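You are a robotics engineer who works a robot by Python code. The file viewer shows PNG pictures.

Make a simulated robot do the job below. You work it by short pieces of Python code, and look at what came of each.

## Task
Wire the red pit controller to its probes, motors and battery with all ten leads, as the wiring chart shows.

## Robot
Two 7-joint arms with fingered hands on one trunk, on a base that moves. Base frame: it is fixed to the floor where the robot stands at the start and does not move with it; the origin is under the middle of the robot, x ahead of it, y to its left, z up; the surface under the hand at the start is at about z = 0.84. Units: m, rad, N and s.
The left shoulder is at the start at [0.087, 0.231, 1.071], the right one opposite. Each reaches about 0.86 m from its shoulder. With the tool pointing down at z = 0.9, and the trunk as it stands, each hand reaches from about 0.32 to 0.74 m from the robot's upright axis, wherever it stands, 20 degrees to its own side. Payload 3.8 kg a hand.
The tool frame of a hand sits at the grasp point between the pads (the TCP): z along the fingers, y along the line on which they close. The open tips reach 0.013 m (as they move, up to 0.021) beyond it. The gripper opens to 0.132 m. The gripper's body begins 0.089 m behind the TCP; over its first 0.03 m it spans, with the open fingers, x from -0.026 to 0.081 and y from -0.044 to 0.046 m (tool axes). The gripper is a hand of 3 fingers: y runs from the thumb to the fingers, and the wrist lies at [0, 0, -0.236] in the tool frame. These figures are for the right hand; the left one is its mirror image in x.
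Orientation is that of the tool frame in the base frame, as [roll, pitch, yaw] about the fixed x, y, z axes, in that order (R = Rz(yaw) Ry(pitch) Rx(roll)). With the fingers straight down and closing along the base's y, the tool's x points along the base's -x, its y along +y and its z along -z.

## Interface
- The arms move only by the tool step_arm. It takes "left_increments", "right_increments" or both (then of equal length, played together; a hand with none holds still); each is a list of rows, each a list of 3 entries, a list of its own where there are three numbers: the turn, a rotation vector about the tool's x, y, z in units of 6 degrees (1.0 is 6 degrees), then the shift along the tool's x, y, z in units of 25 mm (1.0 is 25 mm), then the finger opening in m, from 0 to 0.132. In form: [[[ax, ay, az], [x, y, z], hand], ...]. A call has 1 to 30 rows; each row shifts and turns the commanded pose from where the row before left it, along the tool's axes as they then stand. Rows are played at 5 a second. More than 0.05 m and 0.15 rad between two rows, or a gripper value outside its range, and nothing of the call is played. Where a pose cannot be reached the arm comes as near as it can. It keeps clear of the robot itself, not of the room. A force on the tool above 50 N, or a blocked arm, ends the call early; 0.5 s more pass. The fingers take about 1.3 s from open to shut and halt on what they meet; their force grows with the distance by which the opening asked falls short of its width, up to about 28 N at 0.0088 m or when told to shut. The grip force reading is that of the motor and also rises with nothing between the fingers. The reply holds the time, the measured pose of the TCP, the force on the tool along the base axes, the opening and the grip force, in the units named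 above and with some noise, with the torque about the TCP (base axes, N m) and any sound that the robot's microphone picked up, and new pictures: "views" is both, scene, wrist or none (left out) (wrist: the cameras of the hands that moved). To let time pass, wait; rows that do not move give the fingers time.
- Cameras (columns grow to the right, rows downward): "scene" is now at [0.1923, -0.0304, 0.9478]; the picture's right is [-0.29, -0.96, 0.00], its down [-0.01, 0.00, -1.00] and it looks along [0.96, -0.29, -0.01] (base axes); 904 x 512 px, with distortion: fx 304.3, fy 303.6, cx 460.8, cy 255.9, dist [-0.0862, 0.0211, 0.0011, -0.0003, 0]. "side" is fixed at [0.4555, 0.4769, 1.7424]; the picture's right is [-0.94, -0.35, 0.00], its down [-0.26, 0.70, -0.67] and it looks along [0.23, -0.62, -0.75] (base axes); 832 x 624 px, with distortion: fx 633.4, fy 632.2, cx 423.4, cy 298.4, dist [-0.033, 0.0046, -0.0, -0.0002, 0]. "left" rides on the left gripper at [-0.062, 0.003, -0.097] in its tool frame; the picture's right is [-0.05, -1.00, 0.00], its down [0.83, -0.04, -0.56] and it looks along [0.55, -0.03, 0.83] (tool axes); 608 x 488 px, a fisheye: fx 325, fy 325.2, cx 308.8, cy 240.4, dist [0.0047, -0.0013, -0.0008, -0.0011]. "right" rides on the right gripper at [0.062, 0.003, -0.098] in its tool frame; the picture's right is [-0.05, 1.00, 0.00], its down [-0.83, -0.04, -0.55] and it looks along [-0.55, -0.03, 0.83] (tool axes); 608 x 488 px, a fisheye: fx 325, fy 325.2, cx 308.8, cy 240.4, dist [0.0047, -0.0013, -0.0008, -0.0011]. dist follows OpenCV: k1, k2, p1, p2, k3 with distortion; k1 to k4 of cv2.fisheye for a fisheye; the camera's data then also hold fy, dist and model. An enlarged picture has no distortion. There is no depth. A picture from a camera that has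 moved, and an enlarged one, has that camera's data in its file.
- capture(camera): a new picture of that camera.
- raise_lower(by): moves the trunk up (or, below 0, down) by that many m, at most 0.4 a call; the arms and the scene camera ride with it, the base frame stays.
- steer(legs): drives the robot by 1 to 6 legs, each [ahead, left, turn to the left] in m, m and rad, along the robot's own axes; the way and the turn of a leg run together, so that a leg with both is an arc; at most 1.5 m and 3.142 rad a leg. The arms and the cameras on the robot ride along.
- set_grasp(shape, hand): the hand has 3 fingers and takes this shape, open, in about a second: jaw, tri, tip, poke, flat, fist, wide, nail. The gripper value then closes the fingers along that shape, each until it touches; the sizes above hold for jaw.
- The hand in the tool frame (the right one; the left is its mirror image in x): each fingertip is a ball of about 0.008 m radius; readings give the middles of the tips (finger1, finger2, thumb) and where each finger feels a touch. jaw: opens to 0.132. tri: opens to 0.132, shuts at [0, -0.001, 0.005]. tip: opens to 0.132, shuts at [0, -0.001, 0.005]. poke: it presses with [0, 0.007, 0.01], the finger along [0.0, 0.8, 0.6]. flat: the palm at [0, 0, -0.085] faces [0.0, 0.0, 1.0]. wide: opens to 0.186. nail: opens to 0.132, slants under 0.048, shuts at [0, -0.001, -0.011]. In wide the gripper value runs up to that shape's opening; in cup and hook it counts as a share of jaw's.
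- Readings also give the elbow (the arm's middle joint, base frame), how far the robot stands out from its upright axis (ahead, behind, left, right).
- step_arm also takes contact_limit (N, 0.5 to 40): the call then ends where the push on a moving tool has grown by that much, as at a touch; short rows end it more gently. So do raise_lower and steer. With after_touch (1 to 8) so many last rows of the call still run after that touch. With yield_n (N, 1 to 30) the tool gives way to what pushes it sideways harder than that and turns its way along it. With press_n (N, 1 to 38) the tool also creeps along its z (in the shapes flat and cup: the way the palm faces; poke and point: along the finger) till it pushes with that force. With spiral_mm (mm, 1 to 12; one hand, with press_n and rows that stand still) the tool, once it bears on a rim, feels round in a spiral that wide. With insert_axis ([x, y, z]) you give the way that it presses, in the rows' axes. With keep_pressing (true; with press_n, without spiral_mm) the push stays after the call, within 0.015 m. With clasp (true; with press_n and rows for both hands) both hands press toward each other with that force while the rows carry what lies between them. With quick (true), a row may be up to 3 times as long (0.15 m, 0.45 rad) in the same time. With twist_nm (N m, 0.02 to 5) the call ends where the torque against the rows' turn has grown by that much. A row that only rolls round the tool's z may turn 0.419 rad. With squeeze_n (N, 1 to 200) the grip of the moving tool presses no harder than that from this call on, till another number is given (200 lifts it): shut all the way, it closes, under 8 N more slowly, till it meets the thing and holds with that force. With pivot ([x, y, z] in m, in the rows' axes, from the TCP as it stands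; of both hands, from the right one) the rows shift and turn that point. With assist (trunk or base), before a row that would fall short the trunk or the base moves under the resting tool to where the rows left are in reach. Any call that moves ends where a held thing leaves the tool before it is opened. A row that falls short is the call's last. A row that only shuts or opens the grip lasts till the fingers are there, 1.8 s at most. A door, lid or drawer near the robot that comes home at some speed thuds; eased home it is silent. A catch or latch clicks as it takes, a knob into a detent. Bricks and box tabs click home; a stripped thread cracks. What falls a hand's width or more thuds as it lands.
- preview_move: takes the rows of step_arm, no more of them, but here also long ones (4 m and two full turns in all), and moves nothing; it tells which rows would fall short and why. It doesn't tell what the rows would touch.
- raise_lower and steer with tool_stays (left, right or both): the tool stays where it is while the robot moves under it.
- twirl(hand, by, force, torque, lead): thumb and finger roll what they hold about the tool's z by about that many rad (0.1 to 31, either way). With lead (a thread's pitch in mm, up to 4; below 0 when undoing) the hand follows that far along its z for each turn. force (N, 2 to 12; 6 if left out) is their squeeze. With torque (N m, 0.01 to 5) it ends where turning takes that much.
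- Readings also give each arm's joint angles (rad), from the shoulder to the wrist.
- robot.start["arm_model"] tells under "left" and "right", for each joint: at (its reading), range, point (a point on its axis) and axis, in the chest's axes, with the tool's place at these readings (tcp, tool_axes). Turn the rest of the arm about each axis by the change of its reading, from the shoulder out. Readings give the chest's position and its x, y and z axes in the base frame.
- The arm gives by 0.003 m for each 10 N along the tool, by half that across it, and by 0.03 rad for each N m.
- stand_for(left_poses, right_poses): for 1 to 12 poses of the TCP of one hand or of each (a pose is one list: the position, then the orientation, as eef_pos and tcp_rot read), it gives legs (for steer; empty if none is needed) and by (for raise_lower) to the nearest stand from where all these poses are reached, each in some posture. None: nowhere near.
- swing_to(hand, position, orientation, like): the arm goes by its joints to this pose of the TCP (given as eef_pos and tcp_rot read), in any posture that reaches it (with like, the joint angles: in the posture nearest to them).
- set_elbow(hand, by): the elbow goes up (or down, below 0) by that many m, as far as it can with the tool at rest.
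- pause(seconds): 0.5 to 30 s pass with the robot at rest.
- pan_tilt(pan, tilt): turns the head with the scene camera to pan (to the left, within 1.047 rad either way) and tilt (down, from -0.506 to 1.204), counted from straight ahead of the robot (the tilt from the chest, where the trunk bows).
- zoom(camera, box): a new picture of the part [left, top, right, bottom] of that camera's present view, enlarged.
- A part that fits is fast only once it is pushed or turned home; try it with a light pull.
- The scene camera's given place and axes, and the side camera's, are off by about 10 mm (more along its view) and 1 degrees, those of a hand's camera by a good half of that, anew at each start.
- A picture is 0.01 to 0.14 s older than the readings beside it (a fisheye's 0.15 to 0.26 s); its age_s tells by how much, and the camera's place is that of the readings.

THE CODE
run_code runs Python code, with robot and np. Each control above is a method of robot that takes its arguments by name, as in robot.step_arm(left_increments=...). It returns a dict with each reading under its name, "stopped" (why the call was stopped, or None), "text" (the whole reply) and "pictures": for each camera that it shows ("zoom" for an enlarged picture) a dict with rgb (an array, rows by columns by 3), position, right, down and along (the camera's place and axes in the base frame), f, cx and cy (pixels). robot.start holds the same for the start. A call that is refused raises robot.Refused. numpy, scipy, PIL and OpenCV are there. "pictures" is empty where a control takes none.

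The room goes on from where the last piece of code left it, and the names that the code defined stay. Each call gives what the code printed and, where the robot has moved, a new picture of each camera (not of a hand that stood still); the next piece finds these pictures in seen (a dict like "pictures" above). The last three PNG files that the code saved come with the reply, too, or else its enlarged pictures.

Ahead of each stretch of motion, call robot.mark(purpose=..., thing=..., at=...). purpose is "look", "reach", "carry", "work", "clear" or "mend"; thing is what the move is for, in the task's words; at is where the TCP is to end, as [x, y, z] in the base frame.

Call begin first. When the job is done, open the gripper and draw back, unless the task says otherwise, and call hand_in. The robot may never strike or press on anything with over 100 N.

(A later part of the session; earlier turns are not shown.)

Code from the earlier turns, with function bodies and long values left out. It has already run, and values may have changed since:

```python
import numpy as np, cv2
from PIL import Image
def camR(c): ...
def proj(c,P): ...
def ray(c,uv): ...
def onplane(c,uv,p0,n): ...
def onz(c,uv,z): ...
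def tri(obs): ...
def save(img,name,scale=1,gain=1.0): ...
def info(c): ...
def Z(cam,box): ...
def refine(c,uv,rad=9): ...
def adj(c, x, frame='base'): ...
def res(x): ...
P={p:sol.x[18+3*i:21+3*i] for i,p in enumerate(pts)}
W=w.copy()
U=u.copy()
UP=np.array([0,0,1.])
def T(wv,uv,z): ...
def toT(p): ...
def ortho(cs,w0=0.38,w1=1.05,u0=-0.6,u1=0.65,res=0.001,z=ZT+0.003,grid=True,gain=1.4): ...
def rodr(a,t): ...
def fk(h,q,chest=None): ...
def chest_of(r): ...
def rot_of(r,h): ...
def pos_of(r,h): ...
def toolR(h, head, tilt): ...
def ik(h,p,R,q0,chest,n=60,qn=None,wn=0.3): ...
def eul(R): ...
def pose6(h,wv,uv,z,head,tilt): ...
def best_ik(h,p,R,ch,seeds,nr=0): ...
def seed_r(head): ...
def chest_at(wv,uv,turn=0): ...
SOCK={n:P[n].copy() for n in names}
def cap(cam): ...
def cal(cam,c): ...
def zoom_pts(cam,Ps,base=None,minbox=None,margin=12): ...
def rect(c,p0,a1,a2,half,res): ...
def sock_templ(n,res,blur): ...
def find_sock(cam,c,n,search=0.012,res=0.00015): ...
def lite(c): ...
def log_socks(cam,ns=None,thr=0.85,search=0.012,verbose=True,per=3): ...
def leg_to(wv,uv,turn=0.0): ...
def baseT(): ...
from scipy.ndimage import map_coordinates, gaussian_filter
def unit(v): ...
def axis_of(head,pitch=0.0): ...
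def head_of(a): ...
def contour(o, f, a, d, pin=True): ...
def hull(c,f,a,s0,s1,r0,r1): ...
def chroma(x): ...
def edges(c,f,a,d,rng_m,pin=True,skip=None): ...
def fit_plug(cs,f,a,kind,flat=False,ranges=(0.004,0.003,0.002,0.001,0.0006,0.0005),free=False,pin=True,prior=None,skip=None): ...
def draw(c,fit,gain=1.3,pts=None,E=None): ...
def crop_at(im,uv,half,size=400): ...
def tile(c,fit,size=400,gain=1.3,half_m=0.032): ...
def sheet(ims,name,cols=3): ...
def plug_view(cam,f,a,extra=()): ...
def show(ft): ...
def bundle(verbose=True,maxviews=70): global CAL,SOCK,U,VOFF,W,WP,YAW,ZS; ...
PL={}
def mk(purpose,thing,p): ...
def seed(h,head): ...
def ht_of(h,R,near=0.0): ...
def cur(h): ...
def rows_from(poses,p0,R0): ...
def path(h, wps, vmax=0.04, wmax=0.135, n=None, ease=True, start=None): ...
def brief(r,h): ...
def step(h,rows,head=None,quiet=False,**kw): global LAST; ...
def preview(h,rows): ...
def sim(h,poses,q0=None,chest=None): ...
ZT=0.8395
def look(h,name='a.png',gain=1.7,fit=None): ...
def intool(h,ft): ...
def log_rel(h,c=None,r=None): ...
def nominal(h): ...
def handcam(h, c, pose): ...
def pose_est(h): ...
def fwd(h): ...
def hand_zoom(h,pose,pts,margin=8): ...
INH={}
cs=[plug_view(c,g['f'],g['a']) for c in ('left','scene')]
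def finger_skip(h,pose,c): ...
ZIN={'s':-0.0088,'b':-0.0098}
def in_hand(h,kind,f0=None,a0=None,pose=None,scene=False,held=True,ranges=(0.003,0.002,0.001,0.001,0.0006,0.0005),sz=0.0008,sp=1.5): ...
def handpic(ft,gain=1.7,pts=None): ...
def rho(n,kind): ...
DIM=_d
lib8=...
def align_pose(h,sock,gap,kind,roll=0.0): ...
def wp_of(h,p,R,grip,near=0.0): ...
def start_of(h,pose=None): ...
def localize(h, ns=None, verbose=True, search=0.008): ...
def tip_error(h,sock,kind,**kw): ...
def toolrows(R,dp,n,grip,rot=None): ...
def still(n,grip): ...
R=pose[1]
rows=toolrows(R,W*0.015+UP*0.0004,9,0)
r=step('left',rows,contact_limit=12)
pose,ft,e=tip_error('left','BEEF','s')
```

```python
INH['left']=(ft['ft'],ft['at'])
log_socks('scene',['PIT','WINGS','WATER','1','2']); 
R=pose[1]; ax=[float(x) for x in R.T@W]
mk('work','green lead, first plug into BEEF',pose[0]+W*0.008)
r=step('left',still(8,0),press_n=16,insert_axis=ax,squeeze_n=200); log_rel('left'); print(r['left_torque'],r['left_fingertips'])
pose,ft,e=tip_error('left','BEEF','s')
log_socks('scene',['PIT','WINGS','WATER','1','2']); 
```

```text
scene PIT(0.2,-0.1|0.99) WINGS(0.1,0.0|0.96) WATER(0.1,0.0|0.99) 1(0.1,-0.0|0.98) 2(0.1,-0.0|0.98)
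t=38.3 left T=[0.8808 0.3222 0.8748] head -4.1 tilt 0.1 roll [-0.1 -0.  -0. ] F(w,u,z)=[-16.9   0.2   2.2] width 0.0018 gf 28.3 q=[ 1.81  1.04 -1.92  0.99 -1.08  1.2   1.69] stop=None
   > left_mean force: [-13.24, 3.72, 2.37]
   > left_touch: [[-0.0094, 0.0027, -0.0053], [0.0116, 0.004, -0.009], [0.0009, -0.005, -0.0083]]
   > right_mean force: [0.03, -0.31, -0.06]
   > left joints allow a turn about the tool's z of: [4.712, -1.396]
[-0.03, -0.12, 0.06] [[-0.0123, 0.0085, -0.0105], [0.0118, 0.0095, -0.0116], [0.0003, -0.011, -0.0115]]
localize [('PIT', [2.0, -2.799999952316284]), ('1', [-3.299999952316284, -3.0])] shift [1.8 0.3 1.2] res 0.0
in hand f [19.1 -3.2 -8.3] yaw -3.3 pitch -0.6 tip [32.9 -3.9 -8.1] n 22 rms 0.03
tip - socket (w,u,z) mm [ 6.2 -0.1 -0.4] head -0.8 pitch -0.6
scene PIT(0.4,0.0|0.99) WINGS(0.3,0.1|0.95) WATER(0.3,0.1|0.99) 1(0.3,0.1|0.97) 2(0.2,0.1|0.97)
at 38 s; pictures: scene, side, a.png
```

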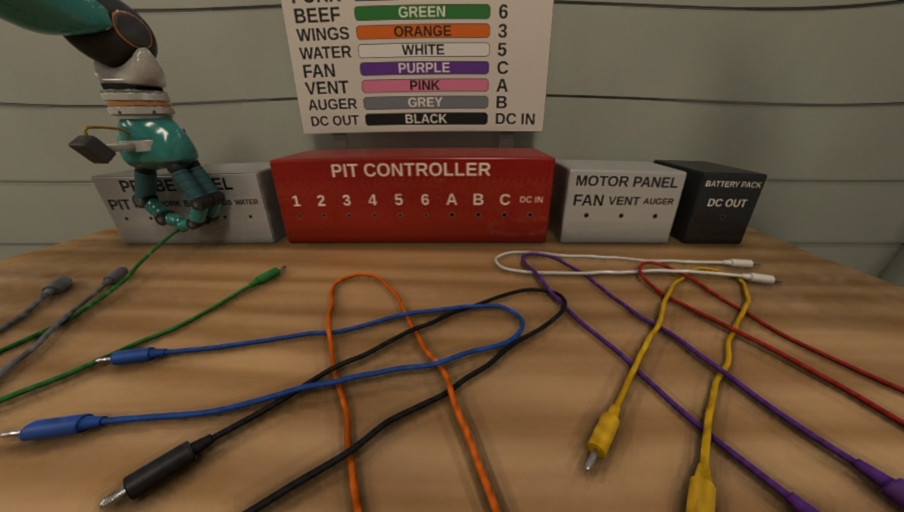

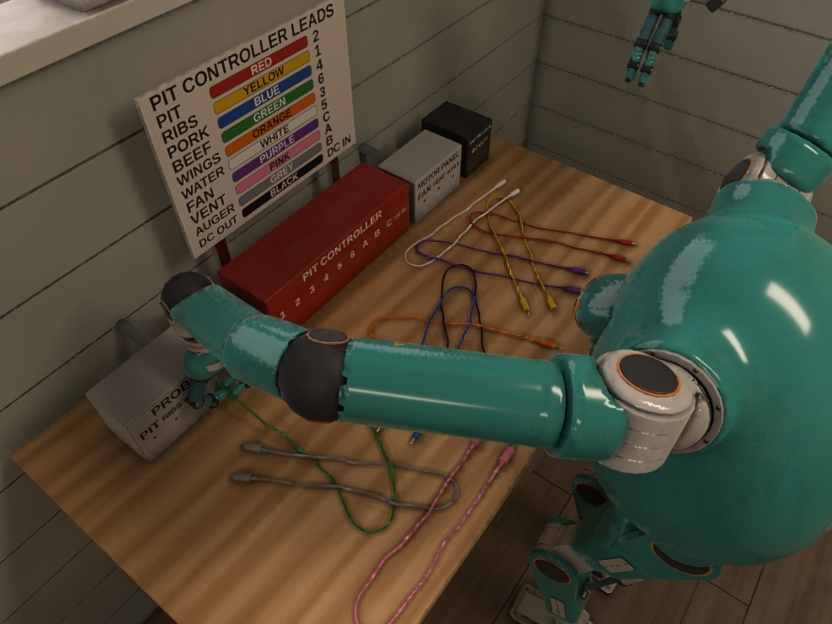

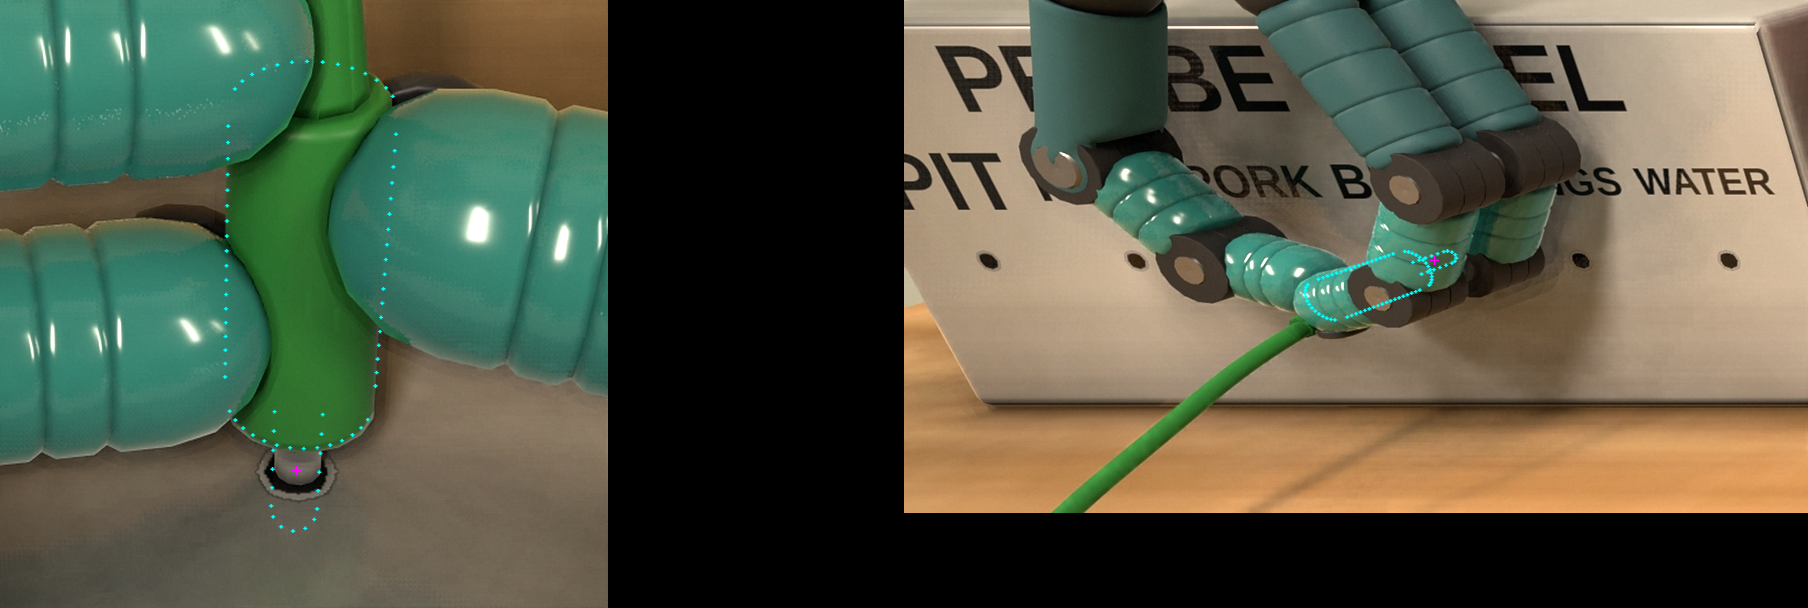

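```python
c=plug_view('side',ft['f'],ft['a'],extra=[SOCK['BEEF']]); m=proj(c,ft['f'])[0]
ims=[crop_at(draw(c,None,2.0),m,120,600),crop_at(draw(c,ft,2.0,[SOCK['BEEF']]),m,120,600)]
rc=cal('right',cap('right')); print(proj(rc,ft['f']))
c=hand_zoom('left',pose,[ft['f']-ft['a']*0.04,SOCK['BEEF']]); 
pts=[ft['f']-ft['a']*s+UP*r_ for s,r_ in [(0.0252,0.0039),(0.0252,0.0054),(0.0345,0.0027)]]
ims.append(draw(c,ft,1.9,pts)); sheet(ims,'a.png')
for sp_ in (1.5,10):
  for sz_ in (0.0008,0.005): in_hand('left','s',pose=pose,sp=sp_,sz=sz_)
```

```text
[[626.5362 259.7927]]
in hand f [19.1 -3.1 -8.3] yaw -3.2 pitch -0.5 tip [32.9 -3.9 -8.2] n 21 rms 0.03
in hand f [19.4 -3.2 -8.1] yaw -3.3 pitch 0.0 tip [33.2 -4.  -8.1] n 21 rms 0.04
in hand f [19.1 -3.2 -8.3] yaw -3.3 pitch -1.2 tip [32.9 -4.  -8. ] n 20 rms 0.03
in hand f [19.4 -3.2 -8. ] yaw -3.2 pitch -0.0 tip [33.2 -4.  -8. ] n 22 rms 0.03
at 38 s; pictures: a.png
```

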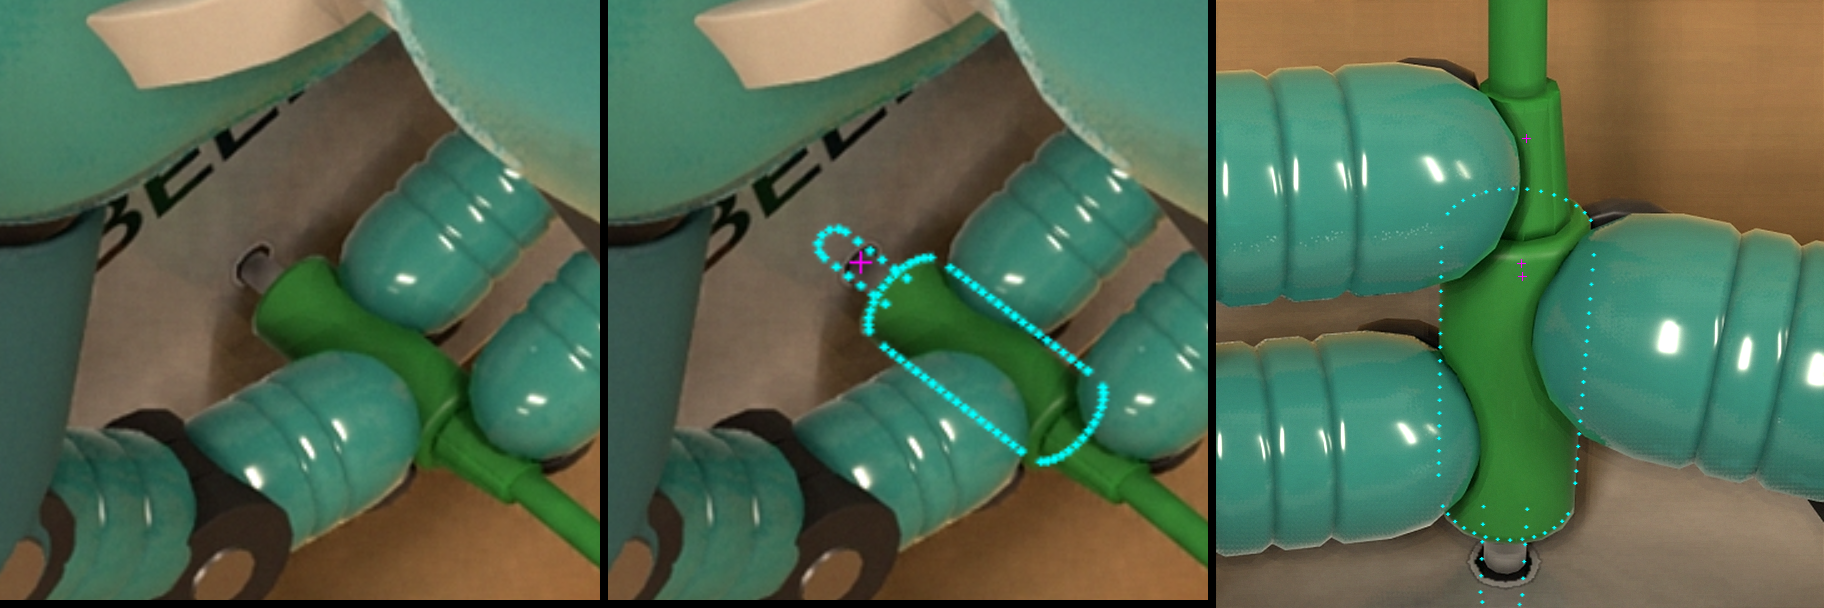

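```python
ims=[]; REF={}
for nm,kd,hd in [('B1','s',98),('B2','s',103),('K2','b',138),('Y2','s',139)]:
    a=axis_of(hd); f=P[nm]-a*(DIM[kd]['Lp']-DIM[kd]['rp']); f[2]=ZT+DIM[kd]['rb']
    c=plug_view('scene',f,a); fk_=fit_plug([c],f,a,kd,flat=0.0005); print(nm,show(fk_)); REF[nm]=(c,fk_)
    e1=unit((c['position']-f)-((c['position']-f)@a)*a); e2=np.cross(a,e1)
    pts=[fk_['f']-fk_['a']*s+e2*r_*sg for s,r_ in [(0.026,0.004),(0.035,0.0028),(0.036,0.0028)] for sg in (1,-1)]
    ims.append(draw(c,fk_,1.6,pts))
sheet(ims,'a.png',2)
```

```text
B1 f(T)=[0.6059 0.1969 0.8449] head 97.7 pitch -0.0 n=58 rms=0.06
B2 f(T)=[0.664  0.2121 0.8449] head 103.1 pitch 0.0 n=61 rms=0.10
K2 f(T)=[0.574  0.1031 0.8459] head 139.8 pitch -0.0 n=63 rms=0.04
Y2 f(T)=[ 0.5975 -0.1468  0.8449] head 139.0 pitch -0.0 n=59 rms=0.11
at 38 s; pictures: a.png
```

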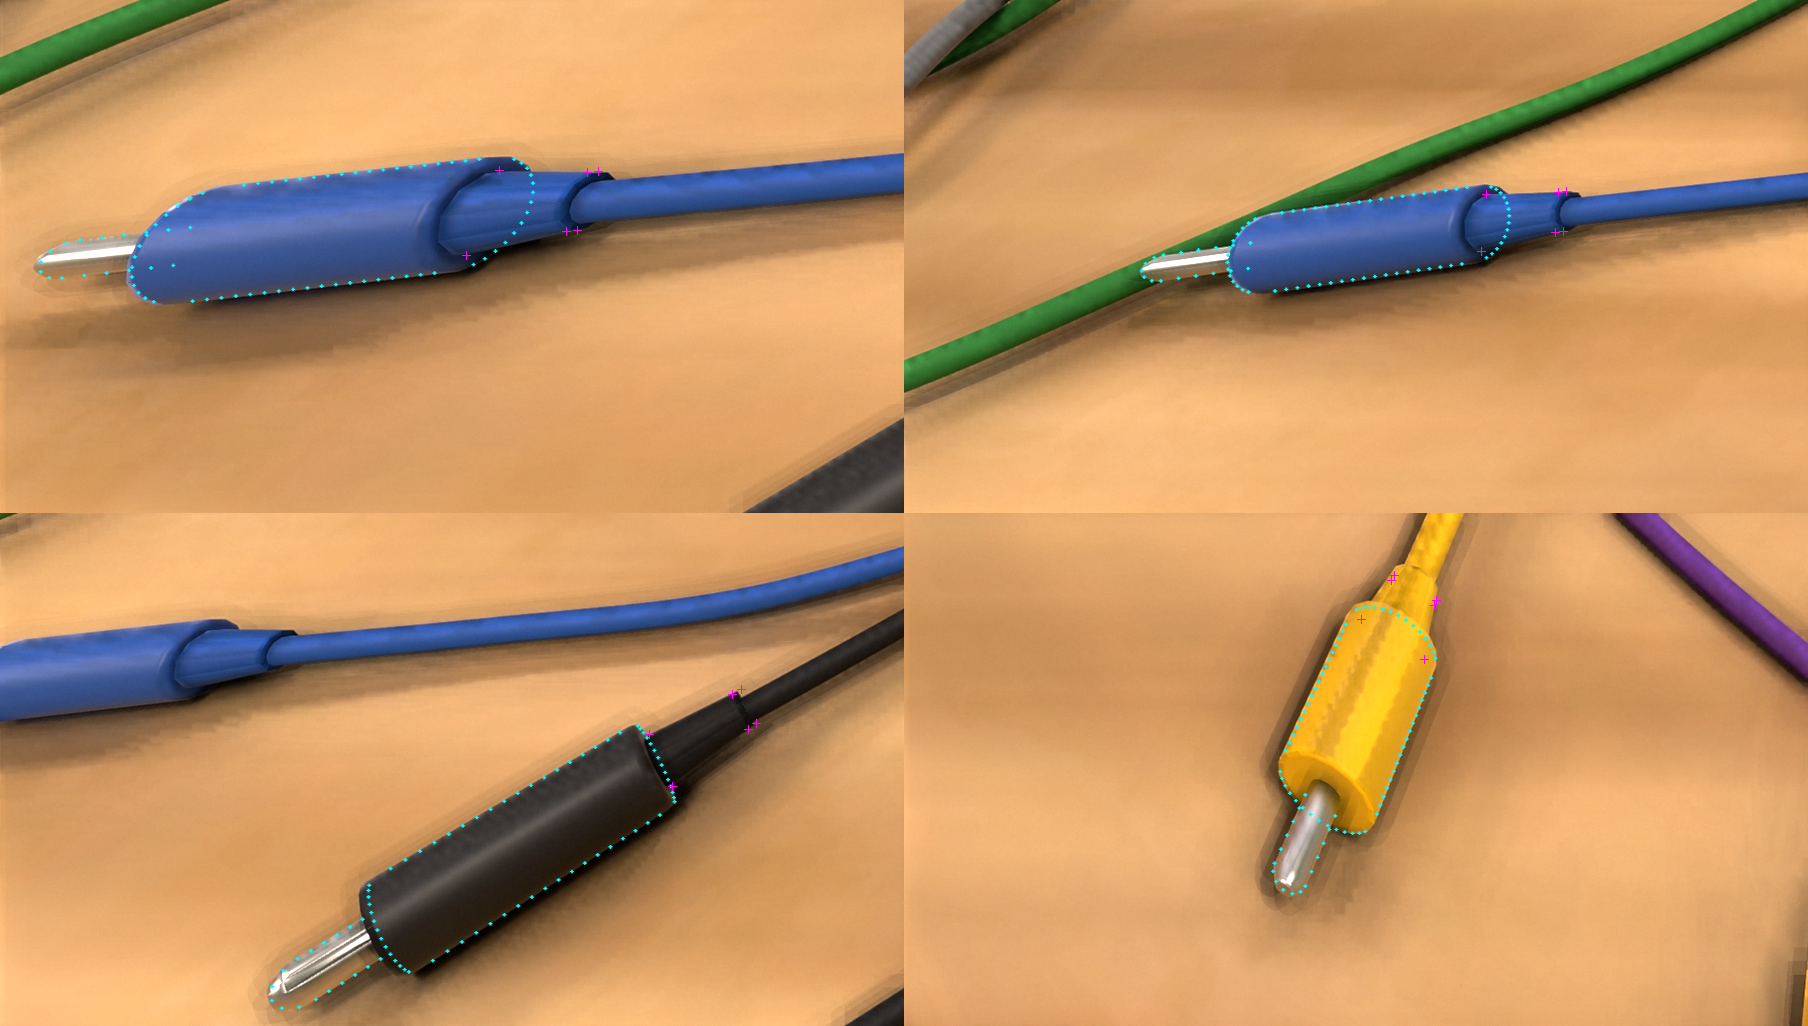

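```python
import os,glob,json
fs=sorted(glob.glob('*.png'),key=os.path.getmtime); print(len(fs),fs[-8:])
im=Image.open([f for f in fs if 'zoom' in f][-1]); print(im.info)
out=[]
for f in fs:
    if 'zoom' not in f: continue
    im=Image.open(f)
    if im.size==(608,608):
        d=json.loads(list(im.info.values())[0]) if im.info else None
        if d: out.append((f,np.round(toT(np.array(d['position'])),3),round(d['f']),round(d['cx']),round(d['cy'])))
for o in out[-75:]: 
    if 100<o[3]<350: print(o)
```

```text
3 ['c.png', 'b.png', 'a.png']
Traceback (most recent call last):
  File "code46", line 4, in <module>
    im=Image.open([f for f in fs if 'zoom' in f][-1]); print(im.info)
                  ~~~~~~~~~~~~~~~~~~~~~~~~~~~~~~^^^^
IndexError: list index out of range
at 38 s; pictures: none, as the robot has not moved
```

```python
print(os.getcwd()); print(os.listdir('.')[:40])
```

```text
/workdir/runs/start0
['now.json', '.link', 'lib3.py', '.new', 'a.png', 'lib4.py', '.mark', 'lib8.py', 'c.png', '.shown', 'lib6.py', 'lib0.py', 'lib2.py', 'printed.txt', 'lib5.py', 'lib7.py', 'pics', 'lib1.py', 'b.png']
at 38 s; pictures: none, as the robot has not moved
```

```python
fs=sorted(glob.glob('pics/*.png')); print(len(fs),fs[-3:])
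im=Image.open([f for f in fs if 'zoom' in f][-1]); print(im.info)
```

```text
503 ['pics/463_zoom.png', 'pics/464_scene.png', 'pics/465_zoom.png']
{}
at 38 s; pictures: none, as the robot has not moved
```

```python
al=sorted(os.listdir('pics')); print([f for f in al if not f.endswith('.png')][-5:], len(al))
print([k for k in ('G1','G2') if 'E' in PL[k]], [info(c)['f'] for c in cs])
```

```text
['461_zoom.json', '462_scene.json', '463_zoom.json', '464_scene.json', '465_zoom.json'] 1006
['G1', 'G2'] [1493.8, 1643.9]
at 38 s; pictures: none, as the robot has not moved
```

```python
def load(f):
    d=json.load(open(f.replace('.png','.json'))); c={k:(np.array(v,float) if isinstance(v,list) else v) for k,v in d.items()}; c['rgb']=np.array(Image.open(f).convert('RGB')); return c
print(json.load(open('pics/463_zoom.json')))
def ridge(c,f,a,s0,s1,rfun,half=0.0011):
    # brightness along the plug's top line as the camera sees it
    o=c['position']-f; e1=unit(o-(o@a)*a); e2=np.cross(a,e1); ss=np.arange(s0,s1,0.00005); g=gaussian_filter(c['rgb'].astype(np.float32).sum(2),0.7); pr=[]
    for y in np.linspace(-half,half,7):
        uv=proj(c,[f-a*s+e1*np.sqrt(rfun**2-y*y)+e2*y for s in ss]); pr.append(map_coordinates(g,[uv[:,1],uv[:,0]],order=1,mode='nearest'))
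    return ss,np.log(np.mean(pr,0)+10),e1
cands=[]
for f in fs:
    if 'zoom' not in f: continue
    d=json.load(open(f.replace('.png','.json')))
    if 'position' not in d: continue
    p=toT(np.array(d['position']))
    if 0.74<p[0]<0.79 and 0.2<p[1]<0.27 and d['f']>1500 and 100<d['cx']<400: cands.append(f); print(f,np.round(p,3),round(d['f']),round(d['cx']),round(d['cy']))
```

```text
{'position': [0.4552, -0.1957, 1.0255], 'right': [-0.2737, -0.9618, -0.0001], 'down': [-0.418, 0.119, -0.9006], 'along': [0.8662, -0.2465, -0.4346], 'f': 1147.4, 'cx': 1752.2, 'cy': -542.1, 'age_s': 0.036}
pics/226_zoom.png [0.774 0.237 0.952] 1534 240 254
pics/232_zoom.png [0.774 0.236 0.964] 1541 213 241
pics/249_zoom.png [0.773 0.236 0.984] 1557 387 -440
pics/261_zoom.png [0.778 0.232 0.964] 1575 252 352
pics/276_zoom.png [0.773 0.232 0.946] 1524 226 202
pics/297_zoom.png [0.774 0.232 0.962] 1686 181 76
at 38 s; pictures: none, as the robot has not moved
```

```python
import matplotlib; matplotlib.use('Agg')
```

```text
Traceback (most recent call last):
  File "code51", line 2, in <module>
    import matplotlib; matplotlib.use('Agg')
    ^^^^^^^^^^^^^^^^^
ModuleNotFoundError: No module named 'matplotlib'
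at 38 s; pictures: none, as the robot has not moved
```

```python
def rims(f,a,spec=((0.0257,0.004),(0.0358,0.0028))):
    e1=unit(UP-(UP@a)*a); e2=np.cross(a,e1); return [f-a*s+r_*(np.cos(t)*e1+np.sin(t)*e2) for s,r_ in spec for t in np.linspace(0,2*np.pi,20,endpoint=False)]
def draw2(c,ft,gain=1.8):
    im=draw(c,ft,gain)
    for p in proj(c,rims(ft['f'],ft['a'])): cv2.circle(im,(int(p[0]*16),int(p[1]*16)),22,(255,0,255),-1,cv2.LINE_AA,4)
    return im
ims=[]; LEVEL=[]
for f_,hd_ in [('pics/249_zoom.png',-25.6),('pics/261_zoom.png',-25.6),('pics/276_zoom.png',-25.0)]:
    c=cal('left',load(f_)); g=PL['G1']
    fl=fit_plug([c],g['f'],axis_of(hd_),'s',prior=lambda ff,aa:[aa[2]/0.001,(ff[2]-0.8453)/0.001]); print(show(fl)); LEVEL.append((c,fl)); ims.append(draw2(c,fl))
    ss,pr,_=ridge(c,fl['f'],fl['a'],0.022,0.030,0.004); print('crease',ss[np.argmin(pr-gaussian_filter(pr,25))])
    ss,pr,_=ridge(c,fl['f'],fl['a'],0.031,0.041,0.0028); gr=np.gradient(gaussian_filter(pr,2)); print('end',ss[np.argmax(gr)],gr.max(),ss[np.argmin(gr)],gr.min())
c=hand_zoom('left',pose,[ft['f']-ft['a']*0.042,SOCK['BEEF']]); ims.append(draw2(c,ft))
ss,pr,_=ridge(c,ft['f'],ft['a'],0.022,0.030,0.004); print('crease',ss[np.argmin(pr-gaussian_filter(pr,25))])
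ss,pr,_=ridge(c,ft['f'],ft['a'],0.031,0.041,0.0028); gr=np.gradient(gaussian_filter(pr,2)); print('end',ss[np.argmax(gr)],gr.max(),ss[np.argmin(gr)],gr.min())
sheet(ims,'a.png',2)
```

```text
f(T)=[0.8512 0.199  0.8453] head -25.6 pitch 0.0 n=0 rms=0.00
crease 0.025100000000000088
end 0.032200000000000034 9.298325e-06 0.03945000000000024 -2.1457672e-06
f(T)=[0.8524 0.1997 0.845 ] head -26.1 pitch 0.0 n=61 rms=0.06
crease 0.02620000000000012
end 0.037150000000000176 0.013526201 0.03620000000000015 -0.039242744
f(T)=[0.8505 0.1983 0.8453] head -25.5 pitch -0.0 n=61 rms=0.03
crease 0.026100000000000116
end 0.03705000000000017 0.016204834 0.036050000000000144 -0.04070592
crease 0.02730000000000015
end 0.03830000000000021 0.015170574 0.037450000000000185 -0.03979063
at 38 s; pictures: a.png
```

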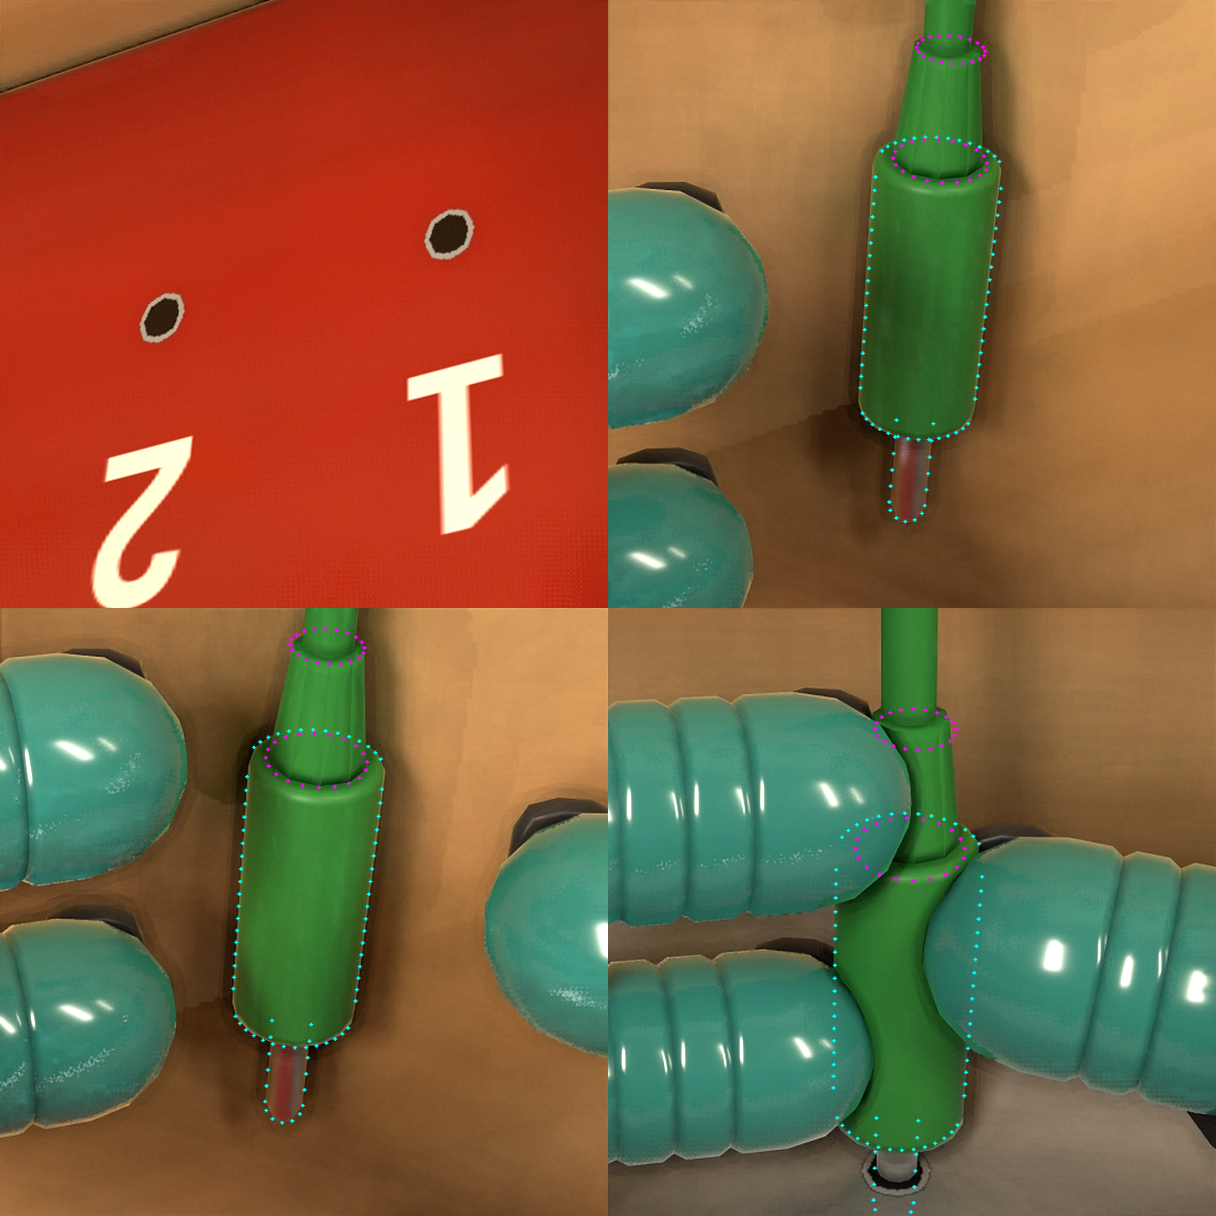

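```python
lib9=r'''
RIM={'s':(0.02615,0.0361),'b':(0.02615,0.0361)}
def find_rims(c,f,a,kind):
    out=[]; s1,s2=RIM[kind]
    ss,pr,e1=ridge(c,f,a,s1-0.003,s1+0.003,0.004); d=pr-gaussian_filter(pr,25); j=int(np.argmin(d[8:-8]))+8
    if d[j]<-0.04: out.append((s1,0.004,proj(c,f-a*ss[j]+e1*0.004)[0],ss[j],float(d[j])))
    ss,pr,e1=ridge(c,f,a,s2-0.0035,s2+0.0035,0.0028); gr=np.gradient(gaussian_filter(pr,2)); j=int(np.argmin(gr[4:-4]))+4
    if gr[j]<-0.008: out.append((s2,0.0028,proj(c,f-a*ss[j]+e1*0.0028)[0],ss[j],float(gr[j])))
    return out
def rim_res(c,rm,ff,aa):
    o=c['position']-ff; e1=unit(o-(o@aa)*aa); r=[]
    for s,rr,uv,_,_ in rm:
        p=ff-aa*s+e1*rr; q=proj(c,[p,p+aa*1e-3]); t=q[1]-q[0]; r.append((q[0]-uv)@t/(t@t)/0.07)
    return r
def in_hand(h,kind,f0=None,a0=None,pose=None,held=True,ranges=(0.003,0.002,0.001),sz=0.001,sp=4,sock=None,pin=True,quiet=False):
    pose=pose or pose_est(h); p,R=pose
    if f0 is None: f0,a0=INH[h]
    f,a=p+R@f0,R@a0; c=hand_zoom(h,pose,[f+a*0.018,f-a*0.041,f+R[:,1]*0.01,f-R[:,1]*0.01],margin=4); cs=[c]
    sk=finger_skip(h,pose,c); rm=[]; first=[True]
    def prior(ff,aa):
        m=(ff-aa*0.02-p)@R; r=[]
        if held: r+=[(m[2]-ZIN[kind])/sz,np.degrees((aa@R)[2])/(1.0 if first[0] else sp)]
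        else: r+=[(ff[2]-ZT-DIM[kind]['rb'])/0.001,np.degrees(aa[2])/(0.5 if first[0] else 1.0)]
        if sock:
            x=ff+aa*((SOCK[sock]-ff)@W)/(aa@W)-SOCK[sock]; r+=[x@U/0.0002,x[2]/0.0002]
        return r+rim_res(c,rm,ff,aa)
    ft=fit_plug(cs,f,a,kind,ranges=ranges,skip=sk,prior=prior,pin=pin and not sock); first[0]=False
    for rg in (0.001,0.0006,0.0005):
        rm[:]=find_rims(c,ft['f'],ft['a'],kind); ft=fit_plug(cs,ft['f'],ft['a'],kind,ranges=(rg,),skip=sk,prior=prior,pin=pin and not sock)
    ft['ft']=(ft['f']-p)@R; ft['at']=ft['a']@R; ft['cs']=cs; ft['sk']=sk
    if not quiet: print('in hand f',np.round(ft['ft']*1e3,1),'yaw %.1f pitch %.1f'%(np.degrees(np.arcsin(ft['at'][1])),-np.degrees(np.arcsin(ft['at'][2]))),'tip',np.round((ft['ft']+ft['at']*ft['d']['Lp'])*1e3,1),'n',ft['n'],'rms %.2f'%ft['rms'],'rims',[(round(x[3]*1e3,2),round(x[4],3)) for x in rm])
    return ft
def tip_error(h,sock,kind,inside=False,extra=None,**kw):
    pose,obs=localize(h); ft=in_hand(h,kind,pose=pose,sock=sock if inside else None,**kw); tip=ft['f']+ft['a']*ft['d']['Lp']; e=toT(tip-SOCK[sock])
    print('tip - socket (w,u,z) mm',np.round(e*1e3,1),'face gap %.1f'%((SOCK[sock]-ft['f'])@W*1e3),'head %.1f pitch %.1f'%head_of(ft['a']))
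    c=hand_zoom(h,pose,[ft['f']-ft['a']*0.04,SOCK[sock]+UP*0.006,ft['f']+U*0.015,ft['f']-U*0.015],margin=4)
    s=cal('scene',zoom_pts('scene',[SOCK[sock]+UP*0.015,SOCK[sock]-UP*0.015,ft['f']-ft['a']*0.04])); ft['sc']=s
    im=draw2(c,ft); q=proj(c,SOCK[sock])[0]; cv2.drawMarker(im,(int(round(q[0])),int(round(q[1]))),(255,255,0),cv2.MARKER_CROSS,9)
    sheet([im,draw(s,ft,1.7,[SOCK[sock]])],'a.png'); return pose,ft,e
'''
lib9+='''
def ridge(c,f,a,s0,s1,rfun,half=0.0011):
    o=c['position']-f; e1=unit(o-(o@a)*a); e2=np.cross(a,e1); ss=np.arange(s0,s1,0.00005); pr=[]
    if '_g' not in c: c['_g']=gaussian_filter(c['rgb'].astype(np.float32).sum(2),0.7)
    for y in np.linspace(-half,half,7):
        uv=proj(c,[f-a*s+e1*np.sqrt(rfun**2-y*y)+e2*y for s in ss]); pr.append(map_coordinates(c['_g'],[uv[:,1],uv[:,0]],order=1,mode='nearest'))
    return ss,np.log(np.mean(pr,0)+10),e1
def rims(f,a,spec=((0.02615,0.004),(0.0361,0.0028))):
    e1=unit(UP-(UP@a)*a); e2=np.cross(a,e1); return [f-a*s+r_*(np.cos(t)*e1+np.sin(t)*e2) for s,r_ in spec for t in np.linspace(0,2*np.pi,20,endpoint=False)]
'''
lib8=lib8.replace("[(n,np.round(f['off']*1e3,1).tolist()) for n,_,f in obs]","[n for n,_,f in obs]"); exec(lib8)
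open('lib9.py','w').write(lib9); exec(lib9)
ZIN={'s':-0.008,'b':-0.009}
pose,ft,e=tip_error('left','BEEF','s',inside=True)
ft2=in_hand('left','s',pose=pose,pin=False)
```

```text
localize ['PIT', '1'] shift [1.8 0.3 1.2] res 0.0
in hand f [19.4 -3.2 -8.2] yaw -3.6 pitch 3.3 tip [33.2 -4.  -9. ] n 17 rms 0.05 rims [(np.float64(26.1), -0.501), (np.float64(36.2), -0.044)]
tip - socket (w,u,z) mm [ 6.5 -0.   0.5] face gap 7.3 head -0.5 pitch 3.4
in hand f [19.  -3.1 -8.7] yaw -3.5 pitch 2.8 tip [32.7 -3.9 -9.3] n 17 rms 0.03 rims [(np.float64(26.1), -0.561), (np.float64(36.15), -0.045)]
at 38 s; pictures: a.png
```

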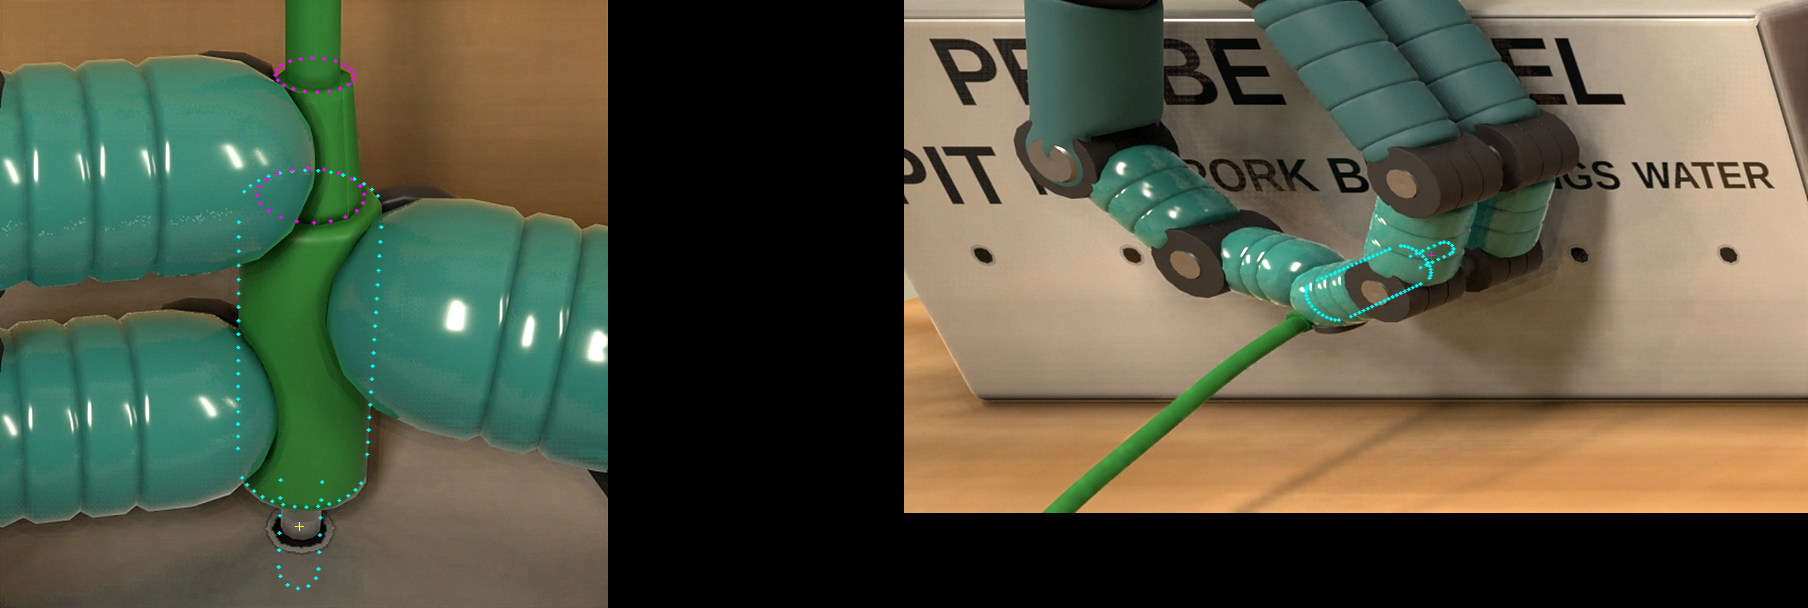

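```python
lib9=lib9.replace("pin=True,quiet=False):","pin=True,quiet=False,pic=None):").replace("c=hand_zoom(h,pose,[f+a*0.018,f-a*0.041,f+R[:,1]*0.01,f-R[:,1]*0.01],margin=4); cs=[c]","c=handcam(h,pic,pose) if pic is not None else hand_zoom(h,pose,[f+a*0.018,f-a*0.041,f+R[:,1]*0.01,f-R[:,1]*0.01],margin=4); cs=[c]").replace("[(round(x[3]*1e3,2),round(x[4],3)) for x in rm]","[(round(float(x[3])*1e3,2),round(x[4],3)) for x in rm]")
open('lib9.py','w').write(lib9); exec(lib9)
seen_pos=set(); ims=[]
for f_ in fs:
    if 'zoom' not in f_ or int(os.path.basename(f_)[:3])<280: continue
    d=json.load(open(f_.replace('.png','.json')))
    if not(1400<d['f']<2000 and 100<d['cx']<330 and 0<d['cy']<330 and toT(np.array(d['position']))[0]>0.7): continue
    key=tuple(d['position'])
    if key in seen_pos: continue
    seen_pos.add(key); print(f_,np.round(toT(np.array(d['position'])),3),end=' ')
    x=in_hand('left','s',np.array([0.021,-0.003,-0.008]),unit([1,-0.06,0]),pose=pose,pic=load(f_),pin=toT(np.array(d['position']))[0]<0.8); ims.append(cv2.resize(draw2(x['cs'][0],x),(450,450)))
sheet(ims,'a.png',4)
```

```text
pics/287_zoom.png [0.772 0.233 0.934] in hand f [21.5 -2.2 -8.5] yaw -1.0 pitch -1.1 tip [35.3 -2.5 -8.2] n 28 rms 0.02 rims [(26.05, -0.65), (36.15, -0.03)]
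pics/292_zoom.png [0.772 0.233 0.934] in hand f [21.6 -3.3 -8.8] yaw -3.3 pitch -0.2 tip [35.4 -4.1 -8.7] n 30 rms 0.03 rims [(26.1, -0.639), (36.15, -0.04)]
pics/297_zoom.png [0.774 0.232 0.962] in hand f [21.6 -3.5 -7.8] yaw -3.9 pitch -0.8 tip [35.4 -4.5 -7.6] n 30 rms 0.06 rims [(26.0, -0.687), (36.2, -0.022)]
pics/332_zoom.png [0.8   0.325 0.976] in hand f [21.8 -3.8 -7.8] yaw -4.5 pitch -0.3 tip [35.5 -4.9 -7.7] n 30 rms 0.06 rims [(26.1, -0.728), (36.2, -0.034)]
pics/359_zoom.png [0.815 0.323 0.972] in hand f [20.  -3.5 -8.4] yaw -4.0 pitch 2.5 tip [33.8 -4.5 -9. ] n 17 rms 0.05 rims [(26.15, -0.626), (36.15, -0.037)]
pics/383_zoom.png [0.814 0.323 0.974] in hand f [20.  -3.4 -8. ] yaw -3.5 pitch 1.5 tip [33.7 -4.3 -8.3] n 17 rms 0.10 rims [(26.15, -0.689), (36.15, -0.037)]
pics/408_zoom.png [0.818 0.324 0.973] in hand f [19.7 -3.4 -8.1] yaw -3.6 pitch 2.7 tip [33.4 -4.3 -8.8] n 18 rms 0.05 rims [(26.15, -0.72), (36.1, -0.039)]
pics/436_zoom.png [0.819 0.325 0.972] in hand f [18.9 -3.1 -8.7] yaw -3.6 pitch 2.7 tip [32.7 -4.  -9.3] n 16 rms 0.05 rims [(26.1, -0.529), (36.15, -0.044)]
at 38 s; pictures: a.png
```

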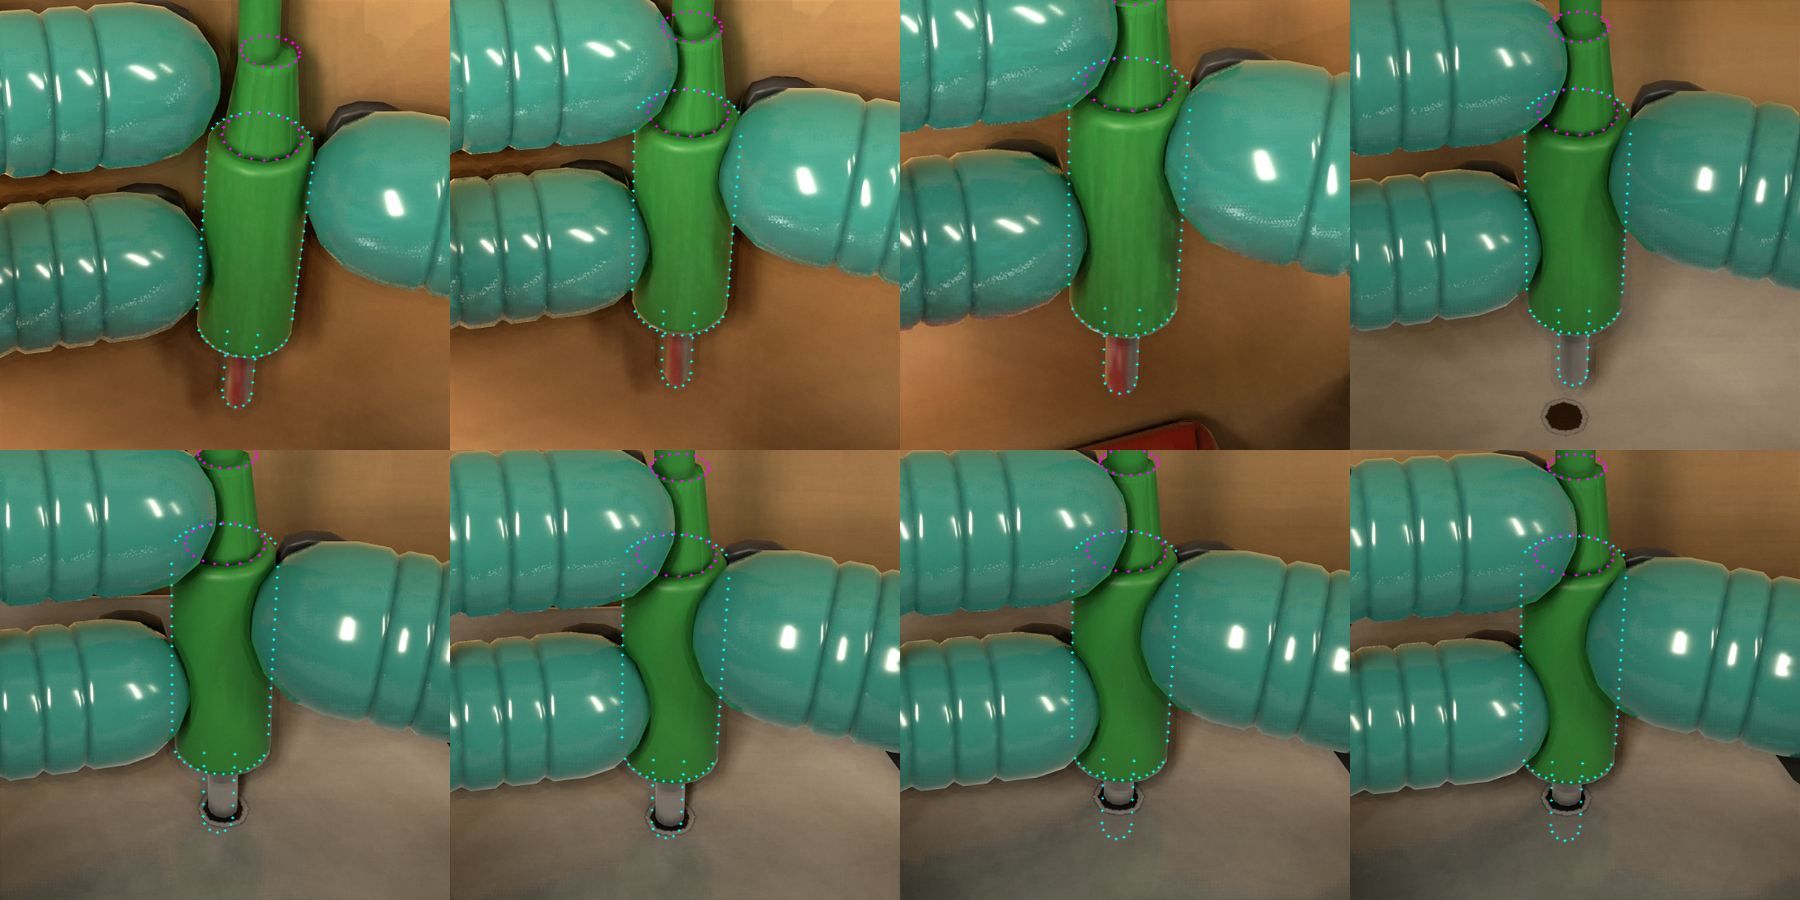

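```python
INH['left']=(ft['ft'],ft['at']); R=pose[1]
mk('mend','green lead, first plug in BEEF',pose[0]+UP*0.0018-W*0.002)
r=step('left',still(2,0)+toolrows(R,UP*0.0018-W*0.002,2,0)+still(2,0),squeeze_n=4); log_rel('left'); print(r['left_torque'],r['left_fingertips'])
pose,ft,e=tip_error('left','BEEF','s',inside=True)
```

```text
t=40.0 left T=[0.8819 0.3238 0.8769] head -4.0 tilt 0.3 roll [-0.2 -0.  -0. ] F(w,u,z)=[-9.3  0.6  2.2] width 0.0027 gf 4.5 q=[ 1.81  1.04 -1.92  1.   -1.08  1.2   1.7 ] stop=None
   > left_mean force: [-9.48, 3.27, 2.31]
   > left_touch: [[-0.0106, 0.0034, -0.0066], [0.0108, 0.0044, -0.0095], [0.0004, -0.0065, -0.0083]]
   > right_mean force: [-0.36, 0.08, 0.03]
   > left joints allow a turn about the tool's z of: [4.712, -1.396]
[-0.02, -0.06, -0.01] [[-0.0118, 0.0091, -0.0101], [0.0116, 0.009, -0.01], [0.0007, -0.0121, -0.0122]]
localize ['PIT', '1'] shift [ 1.1 -0.5  0.6] res 0.0
in hand f [18.5 -3.4 -7. ] yaw -3.8 pitch 2.2 tip [32.3 -4.3 -7.5] n 16 rms 0.07 rims [(26.15, -0.545), (36.1, -0.038)]
tip - socket (w,u,z) mm [6.6 0.1 0.3] face gap 7.2 head -0.3 pitch 2.5
at 40 s; pictures: scene, side, a.png
```

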